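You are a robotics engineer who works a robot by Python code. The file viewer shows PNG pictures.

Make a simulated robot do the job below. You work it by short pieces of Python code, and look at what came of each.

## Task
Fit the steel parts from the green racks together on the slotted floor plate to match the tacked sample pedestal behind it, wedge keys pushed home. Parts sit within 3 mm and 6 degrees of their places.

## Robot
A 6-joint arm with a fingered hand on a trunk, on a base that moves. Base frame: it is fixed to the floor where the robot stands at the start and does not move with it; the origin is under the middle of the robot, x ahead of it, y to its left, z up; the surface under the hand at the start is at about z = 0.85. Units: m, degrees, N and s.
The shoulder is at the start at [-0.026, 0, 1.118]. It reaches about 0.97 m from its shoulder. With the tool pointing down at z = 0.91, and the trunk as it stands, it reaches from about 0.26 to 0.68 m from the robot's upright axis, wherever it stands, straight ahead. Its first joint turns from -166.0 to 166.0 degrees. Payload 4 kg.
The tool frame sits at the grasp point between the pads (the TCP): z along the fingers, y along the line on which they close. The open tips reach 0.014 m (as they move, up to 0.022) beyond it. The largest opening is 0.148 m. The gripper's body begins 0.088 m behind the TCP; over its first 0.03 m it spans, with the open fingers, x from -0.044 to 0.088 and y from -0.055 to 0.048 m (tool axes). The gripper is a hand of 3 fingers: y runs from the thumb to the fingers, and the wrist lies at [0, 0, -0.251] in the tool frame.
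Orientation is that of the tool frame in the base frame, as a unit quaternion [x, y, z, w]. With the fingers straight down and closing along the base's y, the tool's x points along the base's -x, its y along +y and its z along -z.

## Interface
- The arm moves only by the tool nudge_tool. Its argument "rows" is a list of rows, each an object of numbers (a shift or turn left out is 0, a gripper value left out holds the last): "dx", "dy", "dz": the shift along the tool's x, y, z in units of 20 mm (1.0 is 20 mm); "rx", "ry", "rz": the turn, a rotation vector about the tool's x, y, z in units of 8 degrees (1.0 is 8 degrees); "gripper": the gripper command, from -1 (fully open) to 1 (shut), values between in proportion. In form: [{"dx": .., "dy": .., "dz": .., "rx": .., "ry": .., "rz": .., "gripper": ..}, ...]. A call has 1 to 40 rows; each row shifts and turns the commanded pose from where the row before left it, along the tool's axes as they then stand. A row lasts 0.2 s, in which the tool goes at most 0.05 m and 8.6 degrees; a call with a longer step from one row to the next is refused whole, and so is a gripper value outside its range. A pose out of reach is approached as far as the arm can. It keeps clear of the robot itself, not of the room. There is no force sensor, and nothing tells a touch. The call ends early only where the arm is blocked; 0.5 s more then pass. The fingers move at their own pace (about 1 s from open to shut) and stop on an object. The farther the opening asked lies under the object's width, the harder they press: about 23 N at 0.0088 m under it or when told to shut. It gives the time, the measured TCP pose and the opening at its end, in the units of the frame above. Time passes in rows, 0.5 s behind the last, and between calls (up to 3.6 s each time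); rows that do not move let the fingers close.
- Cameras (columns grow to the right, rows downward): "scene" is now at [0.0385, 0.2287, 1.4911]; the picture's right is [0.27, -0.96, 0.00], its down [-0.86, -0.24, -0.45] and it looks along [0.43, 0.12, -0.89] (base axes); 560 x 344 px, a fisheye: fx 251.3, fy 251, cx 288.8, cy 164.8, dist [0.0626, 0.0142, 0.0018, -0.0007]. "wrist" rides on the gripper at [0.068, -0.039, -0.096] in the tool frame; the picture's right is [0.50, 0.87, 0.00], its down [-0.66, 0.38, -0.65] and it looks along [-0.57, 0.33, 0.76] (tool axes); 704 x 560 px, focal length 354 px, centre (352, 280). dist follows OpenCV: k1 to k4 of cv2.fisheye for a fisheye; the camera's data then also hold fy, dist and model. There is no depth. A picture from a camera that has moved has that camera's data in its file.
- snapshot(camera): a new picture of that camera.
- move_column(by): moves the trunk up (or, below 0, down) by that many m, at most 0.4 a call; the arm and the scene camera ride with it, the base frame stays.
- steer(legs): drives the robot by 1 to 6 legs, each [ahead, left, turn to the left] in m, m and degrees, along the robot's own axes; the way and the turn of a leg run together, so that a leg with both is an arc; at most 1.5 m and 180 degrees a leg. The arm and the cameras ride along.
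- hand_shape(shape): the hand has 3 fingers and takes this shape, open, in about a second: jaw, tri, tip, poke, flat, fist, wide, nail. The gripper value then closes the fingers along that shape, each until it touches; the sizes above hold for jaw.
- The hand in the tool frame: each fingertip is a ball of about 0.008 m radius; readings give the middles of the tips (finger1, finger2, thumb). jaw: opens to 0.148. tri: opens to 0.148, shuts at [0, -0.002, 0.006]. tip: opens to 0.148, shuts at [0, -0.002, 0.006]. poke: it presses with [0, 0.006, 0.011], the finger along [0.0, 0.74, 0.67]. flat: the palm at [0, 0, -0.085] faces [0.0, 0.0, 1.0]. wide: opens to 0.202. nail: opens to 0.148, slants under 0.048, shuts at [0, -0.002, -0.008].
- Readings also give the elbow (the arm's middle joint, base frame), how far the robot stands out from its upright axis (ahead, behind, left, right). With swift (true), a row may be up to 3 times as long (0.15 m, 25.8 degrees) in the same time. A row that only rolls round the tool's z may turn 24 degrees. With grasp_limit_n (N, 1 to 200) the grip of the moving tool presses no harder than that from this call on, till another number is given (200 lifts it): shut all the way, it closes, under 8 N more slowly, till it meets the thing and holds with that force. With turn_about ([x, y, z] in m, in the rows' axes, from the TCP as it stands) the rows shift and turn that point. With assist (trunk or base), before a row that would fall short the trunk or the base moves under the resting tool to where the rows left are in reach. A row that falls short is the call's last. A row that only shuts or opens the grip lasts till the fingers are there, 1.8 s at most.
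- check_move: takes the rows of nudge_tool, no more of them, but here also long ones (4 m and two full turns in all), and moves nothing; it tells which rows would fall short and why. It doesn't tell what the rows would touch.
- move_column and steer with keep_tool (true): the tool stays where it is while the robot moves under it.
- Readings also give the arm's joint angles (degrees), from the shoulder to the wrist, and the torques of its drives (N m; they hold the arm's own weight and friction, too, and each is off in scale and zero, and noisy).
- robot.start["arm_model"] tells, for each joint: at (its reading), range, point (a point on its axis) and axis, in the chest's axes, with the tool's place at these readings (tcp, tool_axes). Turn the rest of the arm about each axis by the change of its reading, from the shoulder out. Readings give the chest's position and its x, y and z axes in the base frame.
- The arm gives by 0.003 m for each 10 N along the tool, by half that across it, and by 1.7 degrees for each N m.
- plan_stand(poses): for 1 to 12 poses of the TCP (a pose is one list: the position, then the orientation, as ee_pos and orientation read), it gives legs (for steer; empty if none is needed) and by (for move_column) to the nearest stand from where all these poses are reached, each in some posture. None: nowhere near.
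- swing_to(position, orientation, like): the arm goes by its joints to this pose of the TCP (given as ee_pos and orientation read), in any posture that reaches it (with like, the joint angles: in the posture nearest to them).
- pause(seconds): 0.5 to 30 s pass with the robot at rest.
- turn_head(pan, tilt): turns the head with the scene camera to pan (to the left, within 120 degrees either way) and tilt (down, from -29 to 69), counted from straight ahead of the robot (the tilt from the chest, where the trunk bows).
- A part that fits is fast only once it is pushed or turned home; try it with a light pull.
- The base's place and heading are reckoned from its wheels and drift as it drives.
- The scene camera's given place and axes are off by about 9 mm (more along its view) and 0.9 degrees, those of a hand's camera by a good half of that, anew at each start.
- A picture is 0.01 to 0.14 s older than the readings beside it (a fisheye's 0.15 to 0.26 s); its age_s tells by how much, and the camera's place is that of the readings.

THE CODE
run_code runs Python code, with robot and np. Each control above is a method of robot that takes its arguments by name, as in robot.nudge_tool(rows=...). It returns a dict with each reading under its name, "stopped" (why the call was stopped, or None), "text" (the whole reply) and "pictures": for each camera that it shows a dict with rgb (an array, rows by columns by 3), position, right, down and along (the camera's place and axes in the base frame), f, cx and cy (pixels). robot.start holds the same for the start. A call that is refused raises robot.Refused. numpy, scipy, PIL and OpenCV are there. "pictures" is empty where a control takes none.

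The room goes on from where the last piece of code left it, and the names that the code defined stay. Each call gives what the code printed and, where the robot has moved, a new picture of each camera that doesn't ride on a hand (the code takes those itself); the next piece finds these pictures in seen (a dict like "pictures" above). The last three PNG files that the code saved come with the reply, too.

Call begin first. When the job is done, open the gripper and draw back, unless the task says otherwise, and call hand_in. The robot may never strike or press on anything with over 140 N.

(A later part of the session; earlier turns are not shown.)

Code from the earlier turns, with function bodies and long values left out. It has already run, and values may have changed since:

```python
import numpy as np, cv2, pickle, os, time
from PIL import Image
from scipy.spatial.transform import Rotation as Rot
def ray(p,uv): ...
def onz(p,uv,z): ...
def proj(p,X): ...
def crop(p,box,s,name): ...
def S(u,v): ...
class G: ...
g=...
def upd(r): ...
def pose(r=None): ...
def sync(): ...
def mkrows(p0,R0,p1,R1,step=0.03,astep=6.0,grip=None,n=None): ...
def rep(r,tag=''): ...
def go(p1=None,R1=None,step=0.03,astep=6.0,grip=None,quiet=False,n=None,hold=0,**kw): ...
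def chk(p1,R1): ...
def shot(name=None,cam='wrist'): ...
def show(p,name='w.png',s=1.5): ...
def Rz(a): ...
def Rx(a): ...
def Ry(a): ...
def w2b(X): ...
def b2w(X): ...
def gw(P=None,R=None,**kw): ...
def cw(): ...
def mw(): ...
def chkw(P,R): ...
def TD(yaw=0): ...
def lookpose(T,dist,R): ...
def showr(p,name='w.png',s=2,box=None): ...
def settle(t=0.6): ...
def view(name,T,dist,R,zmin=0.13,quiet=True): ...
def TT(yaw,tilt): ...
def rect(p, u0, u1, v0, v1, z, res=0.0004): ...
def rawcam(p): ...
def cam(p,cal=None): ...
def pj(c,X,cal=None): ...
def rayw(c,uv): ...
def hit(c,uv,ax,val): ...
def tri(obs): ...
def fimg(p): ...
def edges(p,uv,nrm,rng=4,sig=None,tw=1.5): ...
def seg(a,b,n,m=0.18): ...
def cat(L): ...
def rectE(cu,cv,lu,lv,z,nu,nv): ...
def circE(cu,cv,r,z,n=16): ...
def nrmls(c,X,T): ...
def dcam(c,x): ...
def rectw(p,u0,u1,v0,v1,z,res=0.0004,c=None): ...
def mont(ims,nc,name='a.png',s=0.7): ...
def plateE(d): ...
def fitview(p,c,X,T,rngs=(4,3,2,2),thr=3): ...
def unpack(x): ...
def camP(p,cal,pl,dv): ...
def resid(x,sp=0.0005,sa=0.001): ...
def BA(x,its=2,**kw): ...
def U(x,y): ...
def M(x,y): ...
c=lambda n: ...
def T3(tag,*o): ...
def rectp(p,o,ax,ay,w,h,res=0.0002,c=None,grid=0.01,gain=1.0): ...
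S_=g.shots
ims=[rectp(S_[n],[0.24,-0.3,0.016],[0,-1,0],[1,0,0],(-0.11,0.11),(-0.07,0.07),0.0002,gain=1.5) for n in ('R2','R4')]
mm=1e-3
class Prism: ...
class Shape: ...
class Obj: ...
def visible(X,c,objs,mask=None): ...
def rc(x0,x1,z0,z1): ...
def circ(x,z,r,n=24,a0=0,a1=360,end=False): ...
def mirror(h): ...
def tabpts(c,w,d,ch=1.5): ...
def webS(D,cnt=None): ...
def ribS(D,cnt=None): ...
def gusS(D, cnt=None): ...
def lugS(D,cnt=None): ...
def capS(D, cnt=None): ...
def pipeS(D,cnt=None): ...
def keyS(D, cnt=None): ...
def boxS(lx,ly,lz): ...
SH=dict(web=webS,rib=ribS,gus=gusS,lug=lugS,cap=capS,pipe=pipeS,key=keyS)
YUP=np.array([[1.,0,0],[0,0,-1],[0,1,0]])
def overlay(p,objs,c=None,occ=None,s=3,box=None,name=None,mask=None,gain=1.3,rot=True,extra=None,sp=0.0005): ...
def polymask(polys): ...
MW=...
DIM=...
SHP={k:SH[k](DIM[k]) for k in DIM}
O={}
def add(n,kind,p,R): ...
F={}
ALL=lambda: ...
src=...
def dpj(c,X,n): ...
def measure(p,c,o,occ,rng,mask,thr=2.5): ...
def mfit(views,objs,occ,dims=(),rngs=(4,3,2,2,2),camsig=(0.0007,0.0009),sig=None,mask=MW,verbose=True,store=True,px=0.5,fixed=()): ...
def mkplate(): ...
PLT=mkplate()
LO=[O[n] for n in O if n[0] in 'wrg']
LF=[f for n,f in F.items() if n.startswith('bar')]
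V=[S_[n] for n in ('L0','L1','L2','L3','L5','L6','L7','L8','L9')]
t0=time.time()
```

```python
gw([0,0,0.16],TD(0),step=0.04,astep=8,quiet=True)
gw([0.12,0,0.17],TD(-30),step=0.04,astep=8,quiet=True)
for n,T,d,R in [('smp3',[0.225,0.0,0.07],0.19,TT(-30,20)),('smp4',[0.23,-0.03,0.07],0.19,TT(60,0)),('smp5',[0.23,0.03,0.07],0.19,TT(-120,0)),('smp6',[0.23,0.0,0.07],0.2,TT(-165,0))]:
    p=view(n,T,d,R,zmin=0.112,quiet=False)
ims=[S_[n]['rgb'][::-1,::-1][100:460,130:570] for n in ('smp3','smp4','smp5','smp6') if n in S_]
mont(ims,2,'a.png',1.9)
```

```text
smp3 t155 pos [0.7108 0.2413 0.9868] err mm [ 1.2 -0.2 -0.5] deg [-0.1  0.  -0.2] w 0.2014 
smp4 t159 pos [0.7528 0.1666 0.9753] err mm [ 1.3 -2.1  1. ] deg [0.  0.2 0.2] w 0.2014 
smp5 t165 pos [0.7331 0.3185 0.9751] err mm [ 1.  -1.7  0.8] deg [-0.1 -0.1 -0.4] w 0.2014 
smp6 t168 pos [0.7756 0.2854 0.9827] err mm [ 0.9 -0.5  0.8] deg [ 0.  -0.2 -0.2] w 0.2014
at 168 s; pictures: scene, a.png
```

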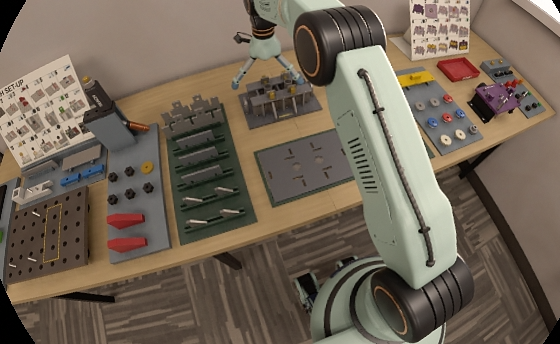

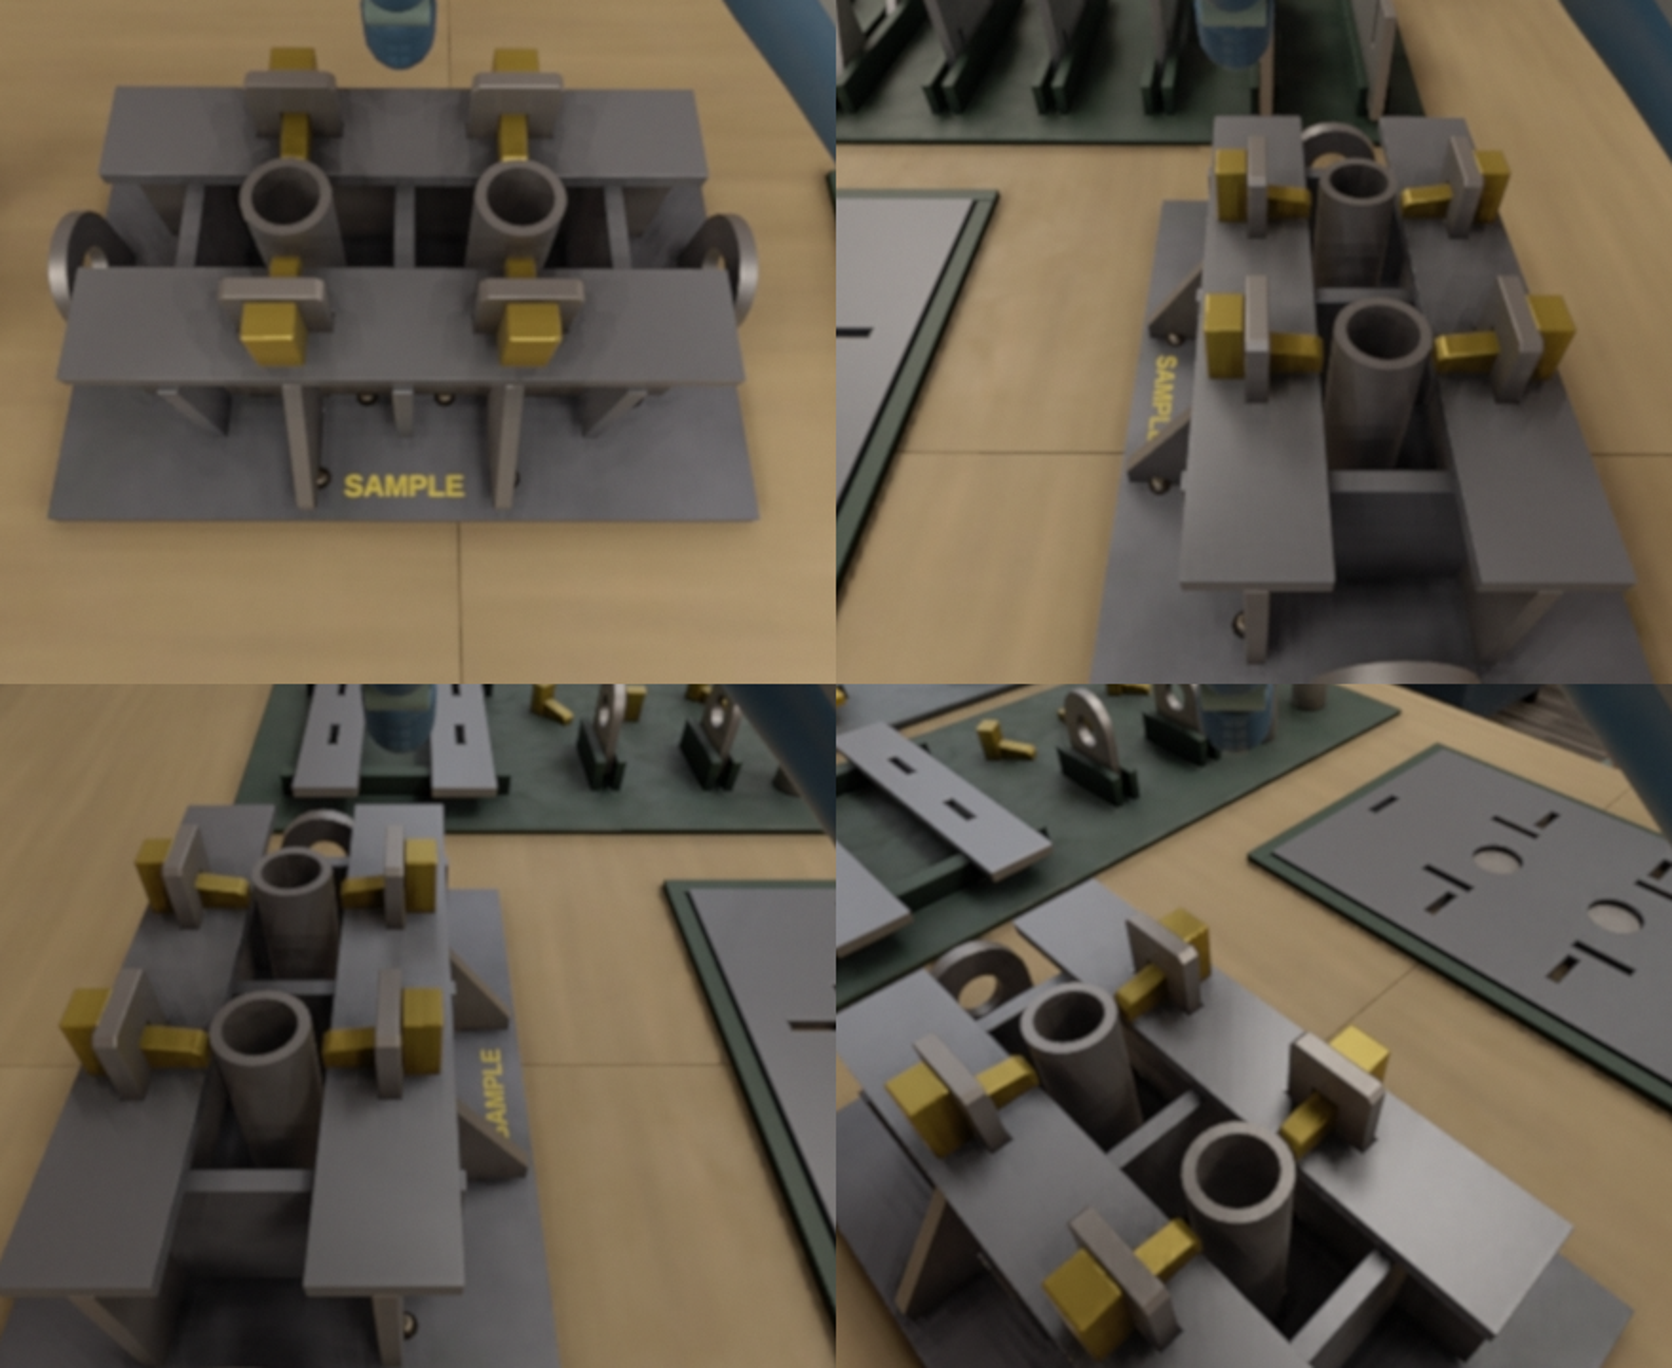

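```python
DIM['key'].update(bl=23,bw=8,b0=12,b1=8); SHP['key']=keyS(DIM['key'])
for o in O.values(): o.shape=SHP[o.kind]
TG={}
def tgt(n,kind,p,R): TG[n]=Obj(n,SHP[kind],np.array(p)*mm,R); TG[n].kind=kind
for s_,a in ((-1,'N'),(1,'F')):
    tgt('web'+a,'web',[35*s_,0,0],Rz(-90)); tgt('cap'+a,'cap',[35*s_,0,60],Rz(-90)@YUP)
    for t_,b in ((-1,'R'),(1,'L')):
        tgt('gus'+a+b,'gus',[55.6*s_,35*t_,0],Rz(90-90*s_)); tgt('key'+a+b,'key',[38.7*s_,35*t_,66],Rz(90+90*s_))
for t_,b in ((-1,'R'),(1,'L')):
    tgt('lug'+b,'lug',[0,116*t_,0],Rz(0)); tgt('pipe'+b,'pipe',[0,35*t_,-4],YUP); tgt('rib'+b,'rib',[0,70*t_,0],Rz(0))
tgt('ribM','rib',[0,0,0],Rz(0))
def U3(x,y): return np.array([552-x/3-0.5,430-y/3-0.5])
a=T3('pipeL',('smp0',U3(375,193)),('smp1',U3(577,133)),('smp2',U3(273,345)))
b=T3('pipeR',('smp0',U3(676,193)),('smp1',U3(787,272)),('smp2',U3(511,186)))
T3('capN FL',('smp0',U3(48,405)),('smp1',U3(265,150)),('smp2',U3(187,774)))
T3('capN FR',('smp0',U3(994,401)),('smp1',U3(842,655)),('smp2',U3(840,198)))
T3('plate FR',('smp0',U3(1071,683)),('smp2',U3(941,377)))
```

```text
pipeL [269.1  34.4  81.8] [array([ 0.6, -0.6]), array([ 0. , -0.6]), array([0.4, 1.4])]
pipeR [268.9 -35.2  81.9] [array([ 0.8, -0.2]), array([ 0.1, -1. ]), array([0.1, 1.2])]
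capN FL [216.   98.   67.9] [array([ 1.4, -0.1]), array([-0.6, -0.3]), array([-0.7,  0.7])]
capN FR [216.1 -99.6  67.1] [array([ 1.4, -0.1]), array([-0.4, -0.8]), array([-0.4,  0.6])]
plate FR [ 185.6 -130.5   -0.5] [array([ 0.3, -0.9]), array([0.3, 0.7])]
at 168 s; pictures: none, as the robot has not moved
```

```python
SM={}
for n,o in TG.items():
    SM[n]=Obj(n,o.shape,o.p+[0.270,0,0],o.R.copy()); SM[n].kind=o.kind; SM[n].sig=(2,1,1,0.3,0.3,0.3)
RO=[O[n] for n in O if n[0] in 'lcpk']; RF=[f for n,f in F.items() if not n.startswith('bar')]
for o in RO: o.sig=dict(lug=(3,3,0.3,1,2,1),cap=(3,3,2,0.2,0.2,1),pipe=(3,3,0.3,0.1,0.1,0.01),key=(3,3,0.2,0.1,0.1,8))[o.kind]
for f in RF: f.sig=(2,2,2,0.3,0.3,0.3); f.wt=0.2
V=[S_['R%d'%k] for k in range(9)]+[S_['smp%d'%k] for k in range(7)]
t0=time.time()
mfit(V,RO+RF+list(SM.values()),ALL()+[PLT]+list(SM.values()),fixed=[PLT],dims=[('lug',k) for k in ('r','hc','hh','rh','t')]+[('cap',k) for k in ('L','W','sl','sw','t')]+[('pipe',k) for k in ('ro','ri','H')]+[('key',k) for k in ('hl','hw','hh','bl','bw','b0','b1')],rngs=(3,3,2,2,2));print(time.time()-t0)
overlay(S_['smp4'],list(SM.values()),s=5,box=(180,140,460,400),name='a.png',mask=MW)
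overlay(S_['smp1'],list(SM.values()),s=4,box=(150,140,500,430),name='b.png',mask=MW)
overlay(S_['R5'],ALL(),s=4,box=(240,90,660,360),name='c.png',mask=MW);
```

```text
n 24582 med 0.26
lug1 [  39.2 -260.5    3.6] rot [-0.4  0.8  0. ] sd [0.12 0.18 0.16] [0.32 0.12 0.11] 906 0.29
lug2 [ 109.2 -260.5    3.8] rot [ 0.   1.  -0.5] sd [0.12 0.18 0.16] [0.35 0.12 0.12] 1095 0.33
cap1 [ 200.2 -300.4   11.5] rot [ 0.1 -0.7 -0.1] sd [0.09 0.1  0.09] [0.04 0.1  0.03] 2410 0.18
cap2 [ 280.5 -300.4   11.4] rot [ 0.1 -0.6  0. ] sd [0.11 0.1  0.1 ] [0.04 0.09 0.04] 2287 0.15
pipe1 [ -74.4 -245.4   -2.9] rot [ 0. -0. -0.] sd [0.14 0.14 0.16] [0.08 0.08 0.01] 282 0.2
pipe2 [ -10.5 -236.9   -3. ] rot [0.1 0.  0. ] sd [0.14 0.14 0.17] [0.08 0.08 0.01] 379 0.2
key1 [ -71.2 -324.6   -2.8] rot [-0.   0.  -6.2] sd [0.11 0.1  0.12] [0.1  0.09 0.2 ] 559 0.29
key2 [  14.2 -360.5   -2.8] rot [ 0.  -0.1 -4.4] sd [0.1  0.11 0.1 ] [0.1  0.1  0.19] 1006 0.35
key3 [  74.4 -335.3   -2.8] rot [-0.1 -0.1 -3.8] sd [0.09 0.11 0.1 ] [0.09 0.09 0.17] 1055 0.34
key4 [ 133.6 -337.1   -2.6] rot [ 0.  -0.  -4.2] sd [0.1  0.11 0.09] [0.1 0.1 0.2] 1238 0.37
webN [235.1  -0.    0.1] rot [ 0.1 -0.1  0. ] sd [0.11 0.09 0.1 ] [0.06 0.07 0.04] 831 0.38
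capN [235.2  -0.2  60.8] rot [ 0.1 -0.5  0. ] sd [0.08 0.07 0.08] [0.03 0.12 0.02] 1195 0.2
gusNR [215.2 -35.1  -1.1] rot [ 0.  -0.1 -0. ] sd [0.12 0.12 0.14] [0.15 0.18 0.19] 504 0.27
keyNR [232.2 -35.2  66.9] rot [ 0.1 -0.4 -0.1] sd [0.1  0.09 0.1 ] [0.2  0.18 0.17] 527 0.29
gusNL [215.   35.2  -1.1] rot [ 0.2 -0.1  0.1] sd [0.13 0.13 0.15] [0.16 0.18 0.21] 405 0.22
keyNL [232.1  34.9  66.9] rot [ 0.1 -0.4  0.1] sd [0.1  0.09 0.1 ] [0.21 0.18 0.17] 512 0.3
webF [305.5  -0.1  -0.4] rot [ 0.   0.  -0.1] sd [0.19 0.11 0.11] [0.07 0.12 0.05] 718 0.37
capF [305.2  -0.1  60.6] rot [0.1 0.3 0. ] sd [0.09 0.08 0.09] [0.03 0.11 0.03] 1115 0.18
gusFR [325.6 -34.3  -0.3] rot [-0.   0.1  0.1] sd [0.29 0.55 0.86] [0.28 0.25 0.29] 45 0.14
keyFR [308.4 -35.2  66.9] rot [-0.1  0.3 -0. ] sd [0.11 0.1  0.11] [0.23 0.2  0.19] 420 0.25
gusFL [325.7  35.4   0.1] rot [-0.   0.   0.1] sd [0.26 0.32 0.95] [0.25 0.28 0.27] 46 0.16
keyFL [308.4  34.9  67. ] rot [0.  0.1 0.1] sd [0.12 0.1  0.11] [0.23 0.21 0.19] 416 0.27
lugR [ 270.2 -116.2   -0.9] rot [-0.   0.  -0.1] sd [0.14 0.1  0.16] [0.09 0.21 0.11] 1057 0.29
pipeR [270.3 -35.1  -5.1] rot [ 0. -0.  0.] sd [0.34 0.32 0.19] [0.21 0.22 0.3 ] 347 0.14
ribR [270.2 -70.1  -0.7] rot [0.1 0.1 0.1] sd [0.12 0.17 0.12] [0.15 0.13 0.1 ] 464 0.27
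lugL [270.1 116.2  -0.6] rot [ 0.2 -0.  -0. ] sd [0.16 0.09 0.19] [0.08 0.25 0.1 ] 516 0.28
pipeL [270.2  34.8  -5. ] rot [-0.1  0.   0. ] sd [0.33 0.3  0.19] [0.19 0.21 0.3 ] 367 0.16
ribL [270.1  69.9  -0.4] rot [-0.1  0.3 -0.2] sd [0.16 0.14 0.15] [0.12 0.17 0.09] 318 0.36
ribM [270.1   0.2  -0.6] rot [0.3 0.4 0. ] sd [0.13 0.13 0.12] [0.12 0.14 0.08] 359 0.24
lug.r=21.74(0.04) lug.hc=30.93(0.17) lug.hh=31.09(0.18) lug.rh=9.29(0.06) lug.t=6.07(0.03) cap.L=100.11(0.03) cap.W=18.24(0.02) cap.sl=28.62(0.10) cap.sw=5.72(0.07) cap.t=5.52(0.04) pipe.ro=13.64(0.02) pipe.ri=10.15(0.02) pipe.H=85.33(0.17) key.hl=10.87(0.05) key.hw=13.64(0.04) key.hh=21.15(0.06) key.bl=21.67(0.06) key.bw=8.25(0.04) key.b0=10.00(0.10) key.b1=6.37(0.09)
28.982670068740845
at 168 s; pictures: a.png, b.png, c.png
```

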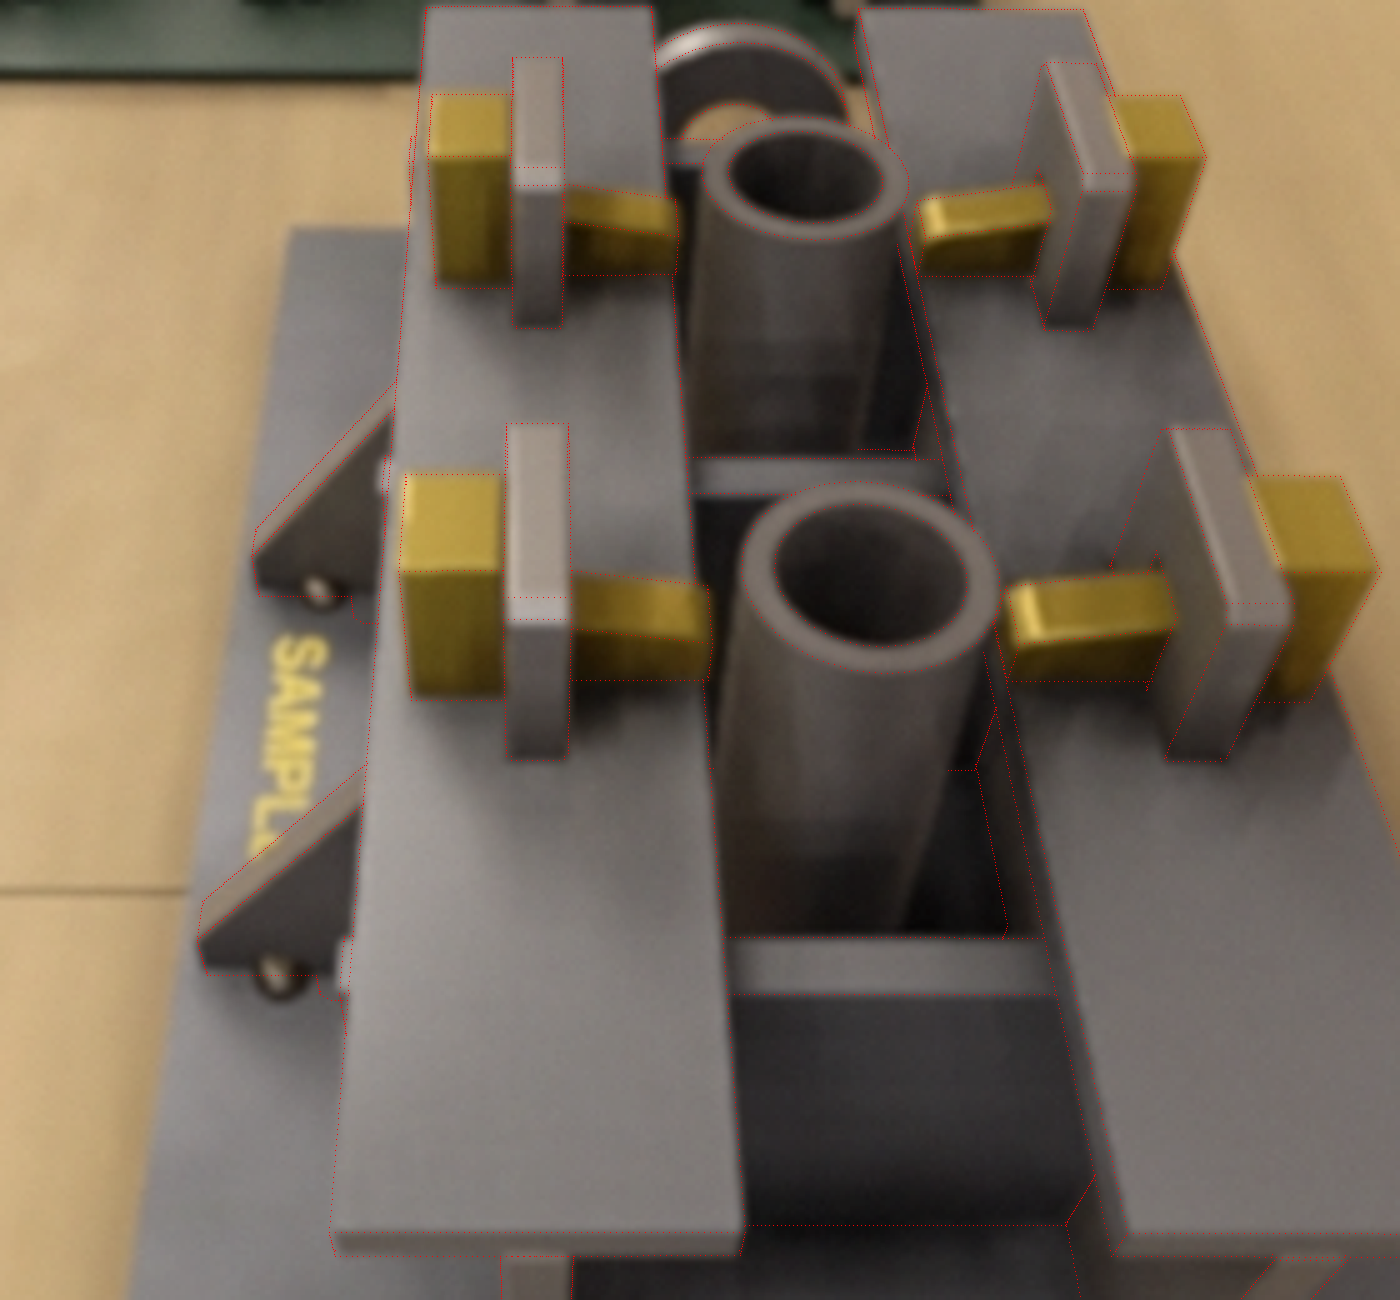

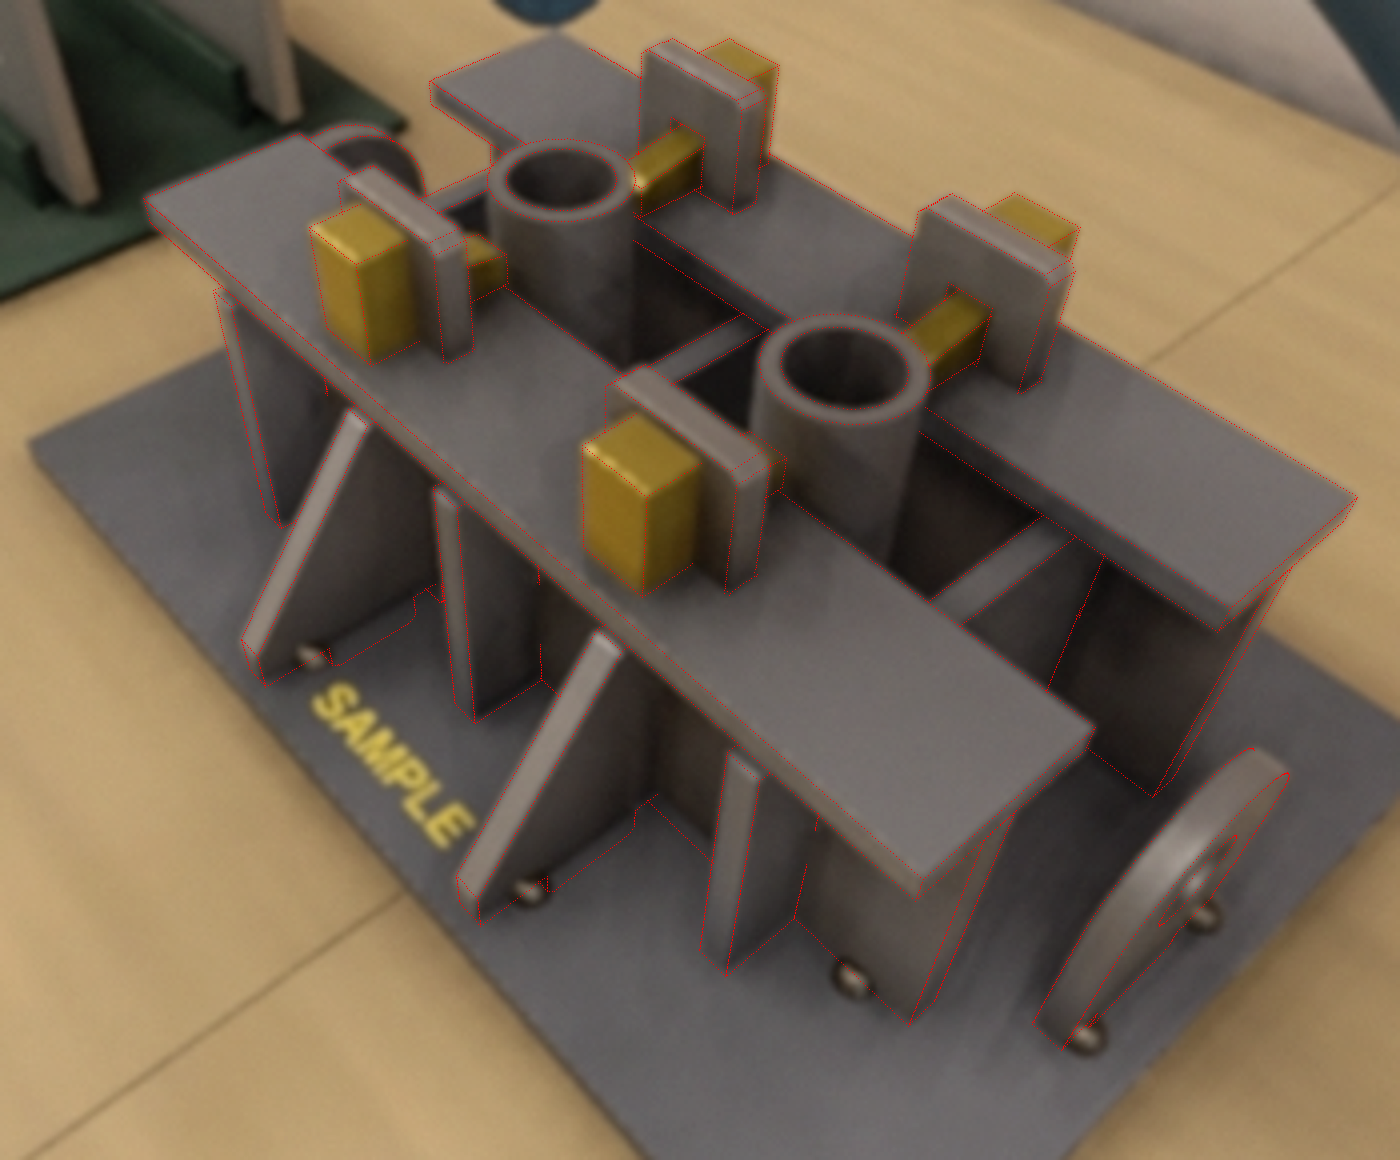

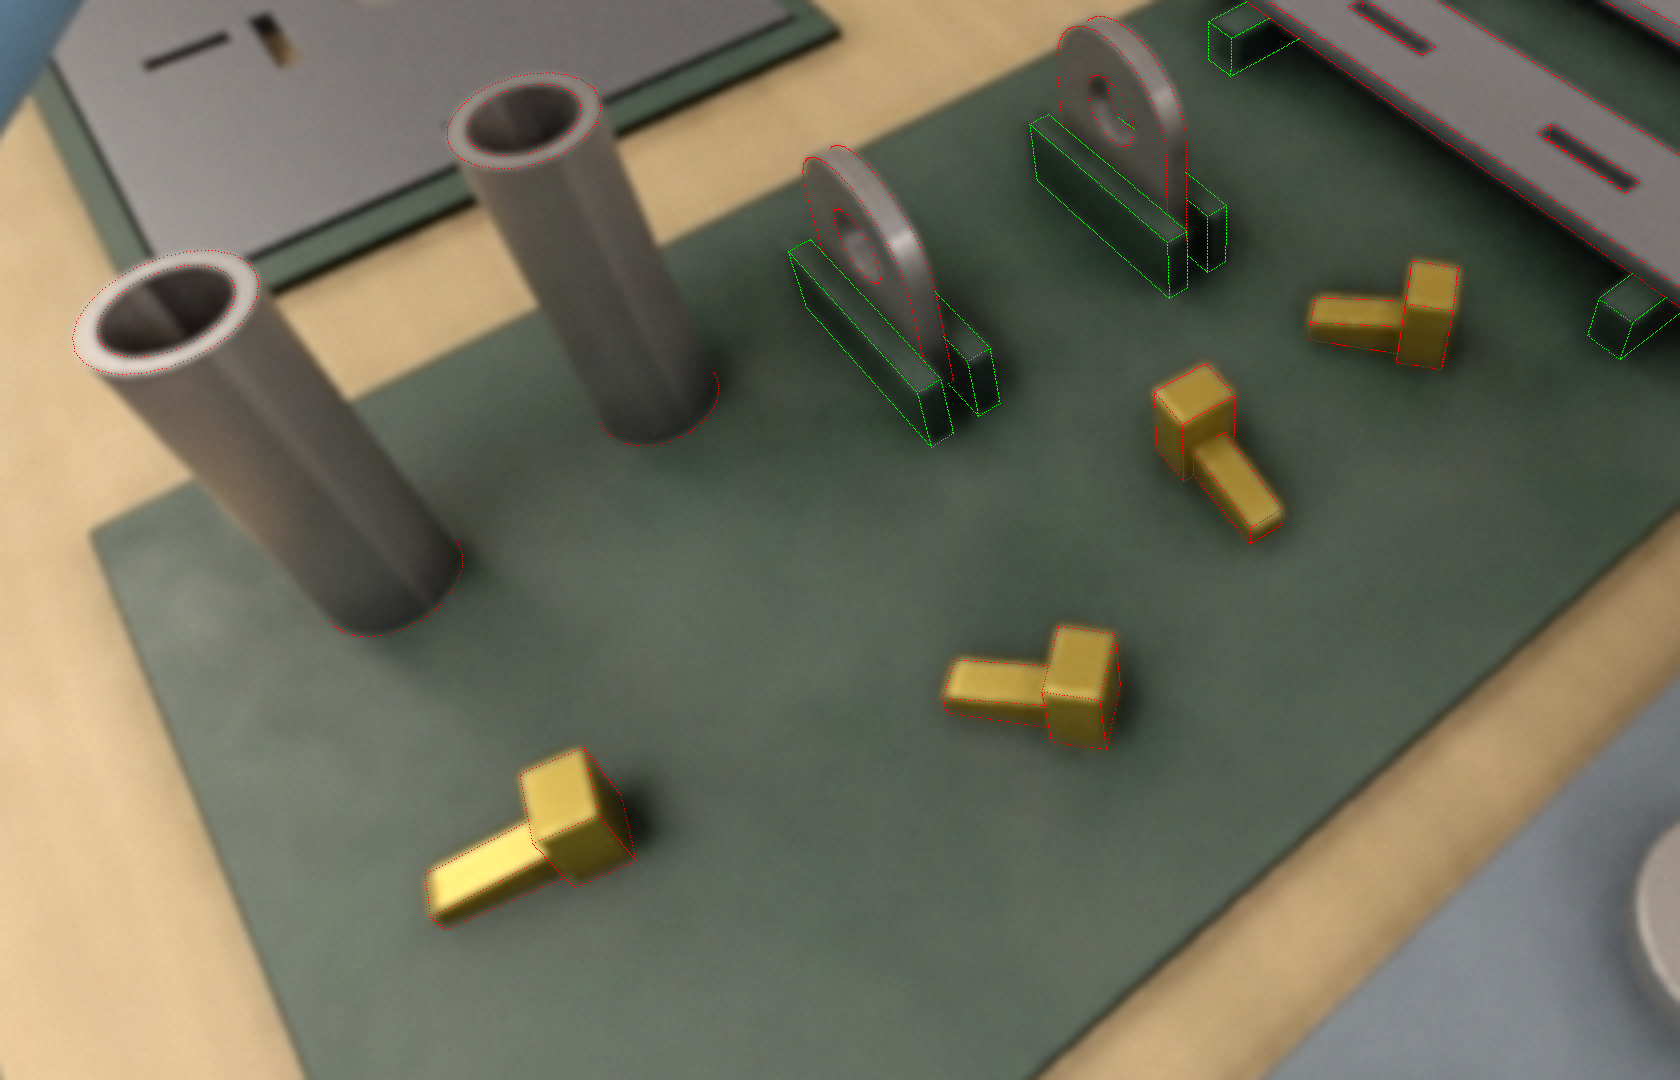

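```python
pickle.dump(dict(DIM=DIM,O={n:(o.p,o.R) for n,o in O.items()},F={n:(o.p,o.R) for n,o in F.items()},SM={n:(o.p,o.R) for n,o in SM.items()},cal=g.cal,Oo=g.O,W=g.W,d=g.d,HT=g.HT,HR=g.HR),open('state.pk','wb'))
gw([0.15,0.0,0.2],TD(-90),step=0.04,astep=8,quiet=True)
gw([0.0,0.0,0.16],TD(-90),step=0.04,astep=8,quiet=True)
def grip(v,n=1,**kw):
    g.grip=v
    return upd(robot.nudge_tool(rows=[dict(gripper=float(v))]+[dict(dx=0.0)]*(n-1),**kw))
ims=[];FT={}
for s in ('jaw','tip','tri','nail'):
    upd(robot.hand_shape(shape=s)); FT[s]=[]
    for v in (-0.3,0.2,0.5,0.7,0.85,0.92):
        r=grip(v); FT[s].append((v,r['gripper_width'],r['fingertips'])); print(s,v,r['gripper_width'],r['fingertips'])
        if v in (0.5,0.92): ims.append(shot('f_%s_%d'%(s,v*100))['rgb'])
    if s=='jaw': sc=shot(cam='scene')
mont(ims,4,'a.png',0.6)
uv=proj(sc,g.cp)[0]; crop(sc,(int(uv[0]-60),int(uv[1]-90),int(uv[0]+60),int(uv[1]+30)),7,'b.png')
```

```text
jaw -0.3 0.0873 [[0.0423, 0.0237, 0.0057], [-0.0421, 0.0243, 0.0065], [-0.0003, -0.053, 0.0061]]
jaw 0.2 0.0578 [[0.0312, 0.02, 0.0064], [-0.0317, 0.018, 0.006], [0.0006, -0.037, 0.0058]]
jaw 0.5 0.0326 [[0.0172, 0.0098, 0.0039], [-0.0159, 0.0095, 0.0038], [0.0, -0.0217, 0.004]]
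jaw 0.7 0.0222 [[0.0152, 0.0077, 0.0049], [-0.0152, 0.0086, 0.0049], [0.0003, -0.0177, 0.0051]]
jaw 0.85 0.0106 [[0.0125, 0.0067, 0.0059], [-0.0115, 0.0069, 0.0061], [-0.0005, -0.0139, 0.0061]]
jaw 0.92 0.0081 [[0.0059, 0.0028, 0.003], [-0.0059, 0.0029, 0.0031], [0.0, -0.0072, 0.004]]
tip -0.3 0.094 [[0.0475, 0.0272, 0.0061], [-0.0477, 0.0282, 0.0057], [-0.0003, -0.0563, 0.0065]]
tip 0.2 0.0578 [[0.0306, 0.0183, 0.0062], [-0.0313, 0.018, 0.006], [0.0005, -0.0368, 0.0058]]
tip 0.5 0.038 [[0.0227, 0.0127, 0.0059], [-0.0225, 0.0144, 0.006], [-0.0004, -0.027, 0.0067]]
tip 0.7 0.0219 [[0.0137, 0.0082, 0.0048], [-0.0139, 0.0078, 0.0058], [-0.0001, -0.0178, 0.0058]]
tip 0.85 0.0139 [[0.0064, 0.003, 0.0024], [-0.0066, 0.003, 0.002], [0.0005, -0.008, 0.0013]]
tip 0.92 0.0082 [[0.0058, 0.0033, 0.0042], [-0.0062, 0.0031, 0.0042], [0.0001, -0.0095, 0.0042]]
tri -0.3 0.0954 [[0.0482, 0.0277, 0.006], [-0.0476, 0.0278, 0.0064], [0.0, -0.0563, 0.0063]]
tri 0.2 0.0596 [[0.0318, 0.0189, 0.006], [-0.0322, 0.0194, 0.0046], [0.0003, -0.0366, 0.0063]]
tri 0.5 0.0371 [[0.0201, 0.012, 0.0055], [-0.0213, 0.0117, 0.0047], [0.0003, -0.0248, 0.0052]]
tri 0.7 0.0206 [[0.0163, 0.0082, 0.0055], [-0.0172, 0.0089, 0.0056], [-0.0008, -0.0192, 0.0056]]
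tri 0.85 0.0121 [[0.0111, 0.0056, 0.0054], [-0.0111, 0.0055, 0.0049], [-0.0004, -0.0132, 0.0053]]
tri 0.92 0.0068 [[0.0065, 0.0042, 0.0048], [-0.0077, 0.004, 0.0051], [0.0006, -0.0097, 0.0046]]
nail -0.3 0.0918 [[0.0448, 0.0268, 0.0058], [-0.0447, 0.0262, 0.0055], [0.0002, -0.0542, 0.0069]]
nail 0.2 0.0588 [[0.0324, 0.0189, -0.0016], [-0.0318, 0.0194, -0.0021], [-0.0003, -0.0376, -0.0013]]
nail 0.5 0.0366 [[0.022, 0.0127, -0.0078], [-0.0227, 0.013, -0.0076], [0.0, -0.0263, -0.0077]]
nail 0.7 0.0216 [[0.0153, 0.0093, -0.0086], [-0.015, 0.0085, -0.0088], [-0.0004, -0.0187, -0.0089]]
nail 0.85 0.0116 [[0.0069, 0.0035, -0.0121], [-0.0065, 0.0039, -0.0123], [0.0004, -0.0099, -0.0106]]
nail 0.92 0.0059 [[0.0091, 0.0042, -0.009], [-0.0091, 0.0052, -0.0088], [0.0001, -0.011, -0.0081]]
at 205 s; pictures: scene, a.png, b.png
```

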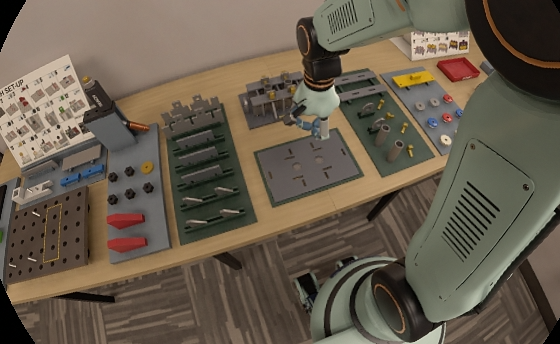

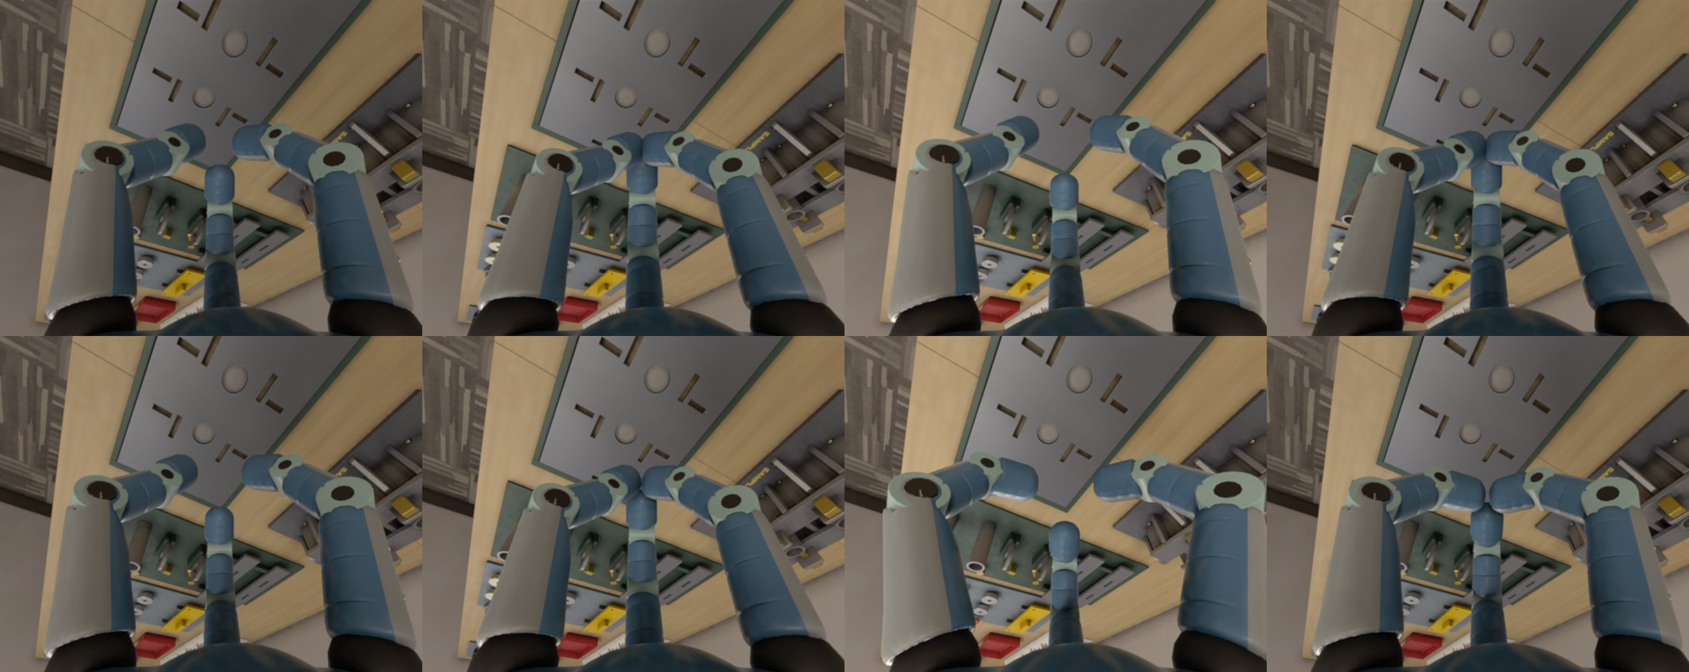

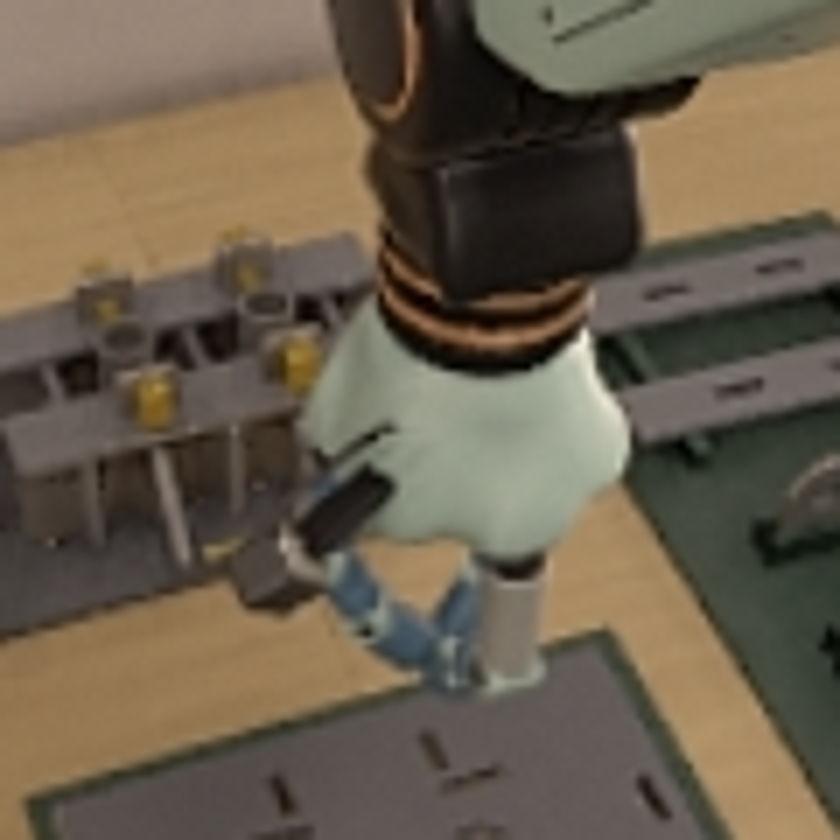

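```python
upd(robot.hand_shape(shape='jaw'))
for v in (0.6,0.8,0.88):
    r=grip(v); print(v,r['gripper_width'],r['fingertips'])
    for k in range(3):
        r=settle(0.5); print('   ',r['gripper_width'],r['fingertips'])
    shot('fj%d'%(v*100))
show(S_['fj88'],'a.png',2); show(S_['fj60'],'b.png',2)
```

```text
0.6 0.0301 [[0.0197, 0.0109, 0.0061], [-0.0194, 0.0115, 0.006], [-0.0007, -0.0226, 0.0054]]
    0.0303 [[0.0197, 0.0109, 0.0061], [-0.0202, 0.0105, 0.0065], [-0.0007, -0.0226, 0.0054]]
    0.0303 [[0.0197, 0.0109, 0.0061], [-0.0202, 0.0105, 0.0065], [-0.0007, -0.0226, 0.0054]]
    0.0303 [[0.0197, 0.0109, 0.0061], [-0.0202, 0.0105, 0.0065], [-0.0007, -0.0226, 0.0054]]
0.8 0.0129 [[0.0122, 0.0073, 0.0069], [-0.0121, 0.007, 0.0059], [0.0001, -0.0151, 0.006]]
    0.013 [[0.0124, 0.0083, 0.0063], [-0.0135, 0.0078, 0.0059], [0.0001, -0.0151, 0.006]]
    0.013 [[0.0124, 0.0083, 0.0063], [-0.0135, 0.0078, 0.0059], [0.0001, -0.0151, 0.006]]
    0.013 [[0.0124, 0.0083, 0.0063], [-0.0135, 0.0078, 0.0059], [0.0001, -0.0151, 0.006]]
0.88 0.0082 [[0.0116, 0.0059, 0.0053], [-0.0109, 0.0051, 0.0061], [0.0, -0.0134, 0.0062]]
    0.0081 [[0.0116, 0.0059, 0.0053], [-0.0109, 0.0051, 0.0061], [0.0, -0.0134, 0.0062]]
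    0.0081 [[0.0116, 0.0059, 0.0053], [-0.0109, 0.0051, 0.0061], [0.0, -0.0134, 0.0062]]
    0.0081 [[0.0116, 0.0059, 0.0053], [-0.0109, 0.0051, 0.0061], [0.0, -0.0134, 0.0062]]
at 216 s; pictures: scene, a.png, b.png
```

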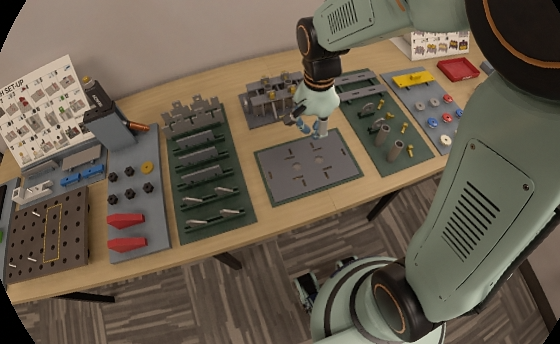

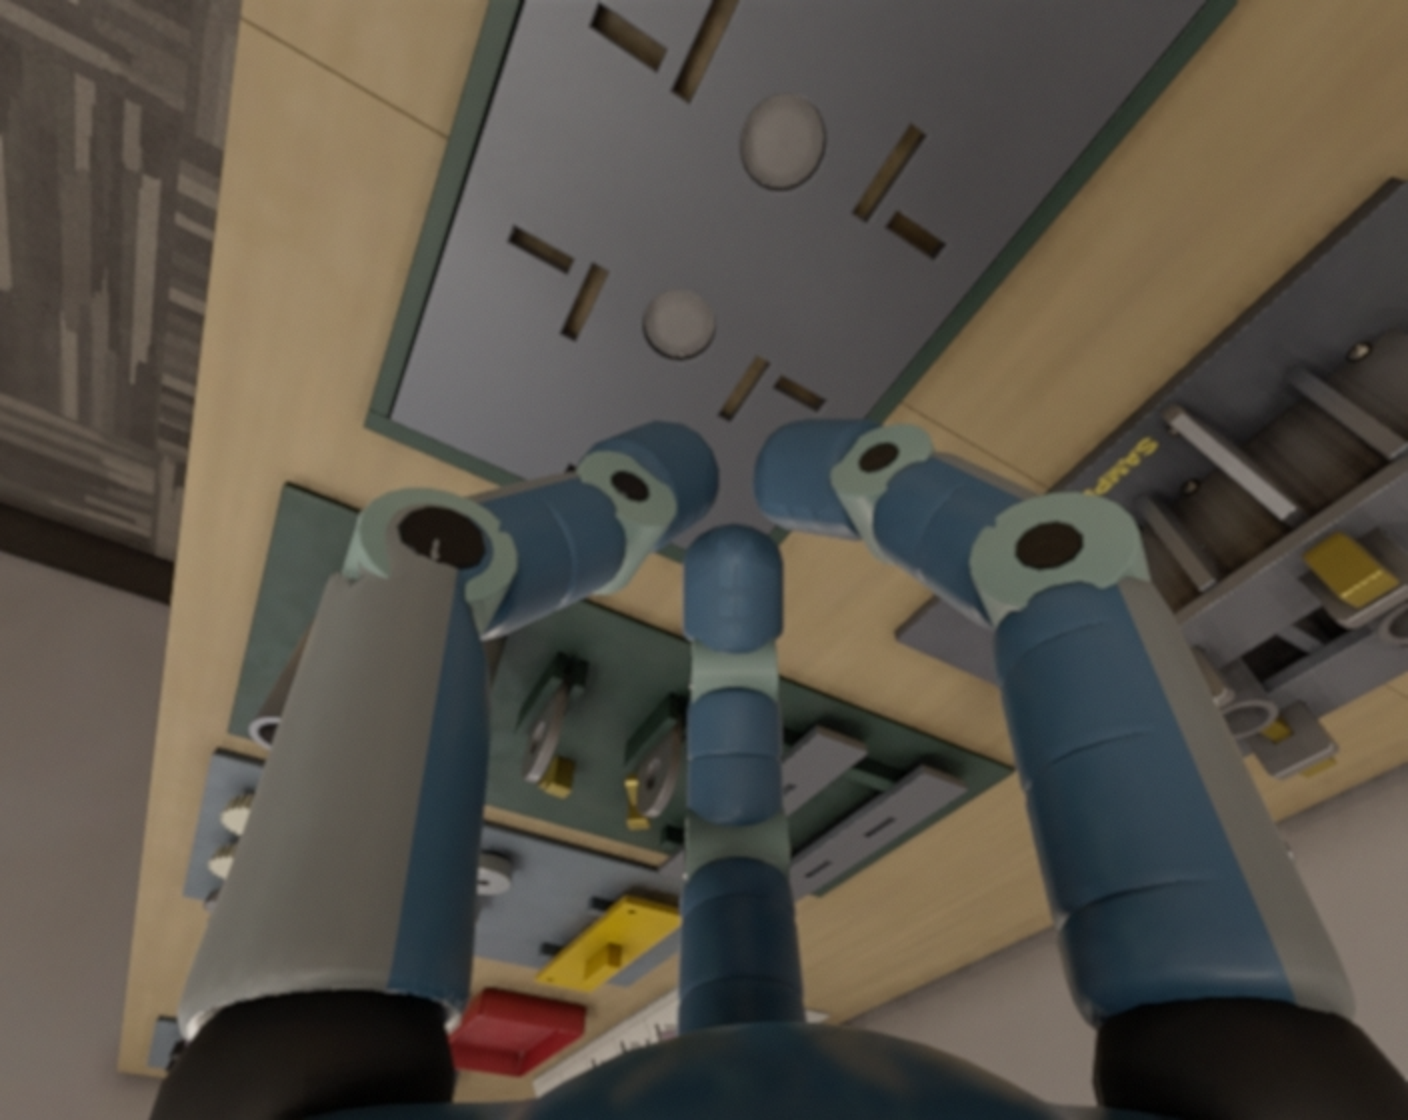

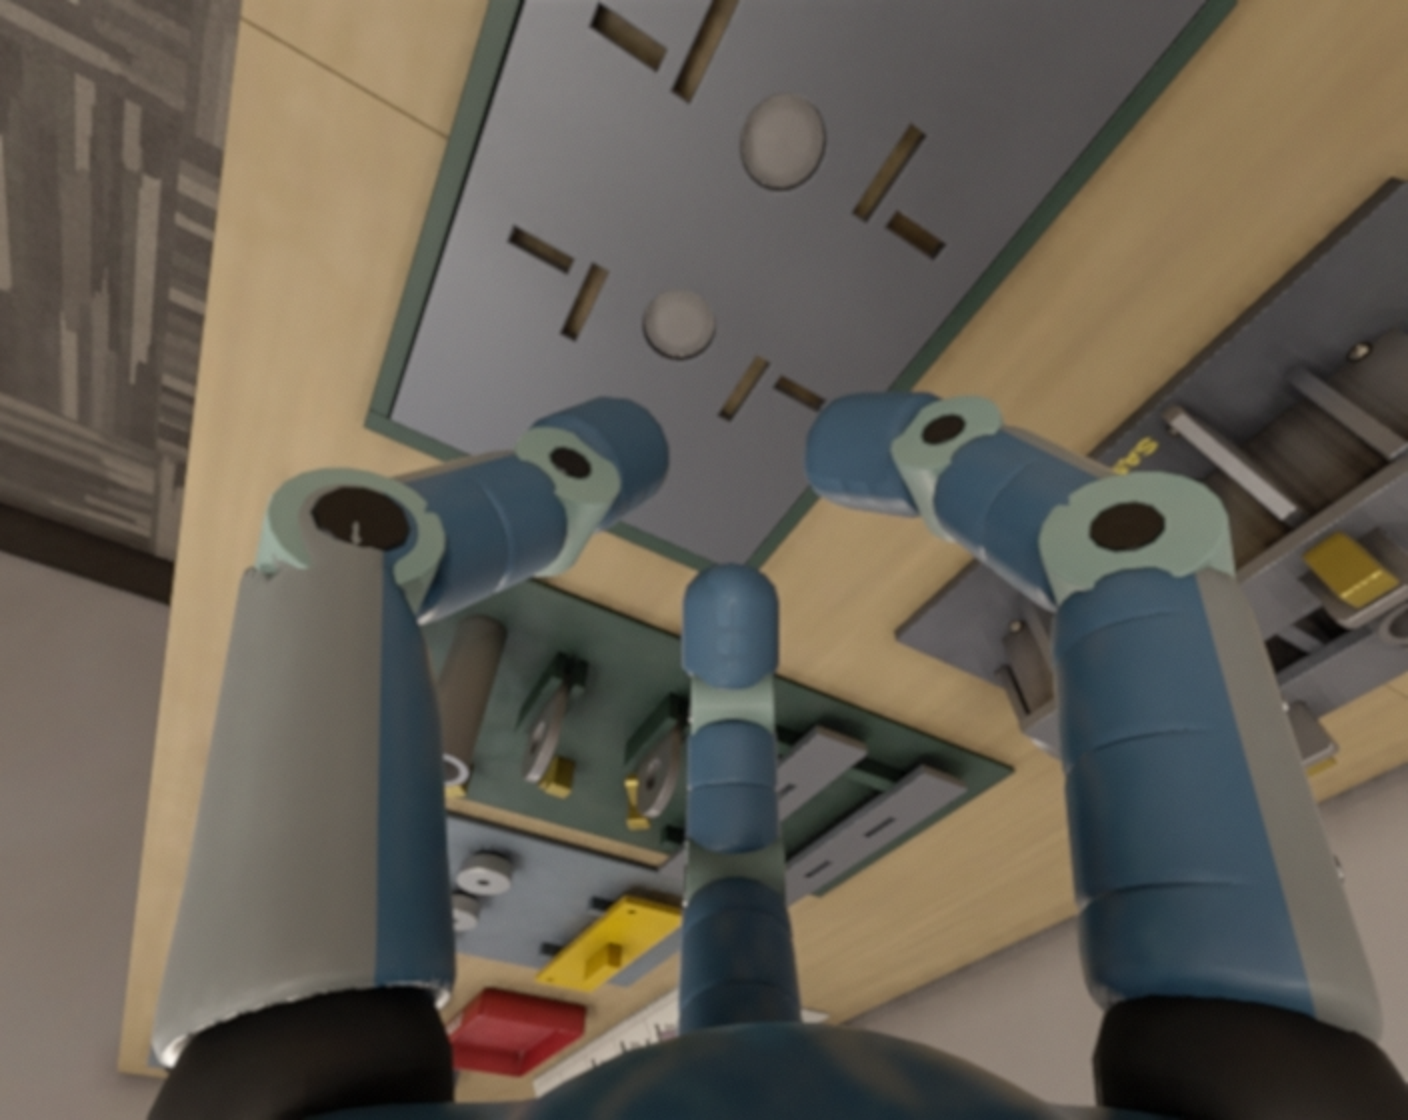

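```python
ct=(g.HT,g.HR)
def hitpl(c,uv,n,d):
    r=rayw(c,uv)[0]; return c[0]+r*((d-c[0]@n)/(r@n))
e1=np.array([np.cos(np.radians(30)),np.sin(np.radians(30)),0]); n1=np.array([0.5,-0.866,0])
for nm,th,f1 in (('88',[(630,486),(442,537)],[(879,457),(1049,546)]),('60',[(570,463),(361,516)],[(943,429),(1127,526)])):
    for off in (0.008,0.010):
        print(nm,off,'thumb',[np.round(hitpl(ct,(np.array(q)+0.5)/2-0.5,np.array([1.,0,0]),off)*1000,1) for q in th],'f1',[np.round(np.array([X@e1,X[2]])*1000,1) for X in [hitpl(ct,(np.array(q)+0.5)/2-0.5,n1,off) for q in f1]])
for n in ('fj88','fj60'):
    tp=np.array(S_[n]['tips']); print(pj(ct,tp)*2, 2*0.008*353/np.linalg.norm(tp-g.HT,axis=1))
print(np.round(hitpl(ct,np.array([330,1000])/2,np.array([1.,0,0]),0.005)*1000,1), np.round(hitpl(ct,np.array([1215,1005])/2,n1,0.005)*1000,1))
```

```text
88 0.008 thumb [array([  8. , -23.7, -11.2]), array([  8. , -45.3, -36.9])] f1 [array([29.4, -7.4]), array([ 44.1, -37.4])]
88 0.01 thumb [array([ 10. , -24.4, -14.2]), array([ 10. , -45.2, -39. ])] f1 [array([ 29.6, -10.2]), array([ 43.9, -39.3])]
60 0.008 thumb [array([  8. , -33.4, -12.3]), array([  8. , -53.7, -38.5])] f1 [array([39.4, -7.5]), array([ 51.9, -38.7])]
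60 0.01 thumb [array([ 10. , -33.8, -15.3]), array([ 10. , -53.4, -40.6])] f1 [array([ 39.3, -10.4]), array([ 51.4, -40.6])]
[[793.9198 486.6818]
 [725.4014 563.1307]
 [669.3496 485.22  ]] [43.769  40.1838 43.7114]
[[843.0588 463.2139]
 [724.4323 600.5101]
 [621.5418 469.0915]] [43.9542 38.1244 44.466 ]
[  5.  -39.3 -82.3] [ 36.3  15.2 -82.2]
at 216 s; pictures: none, as the robot has not moved
```

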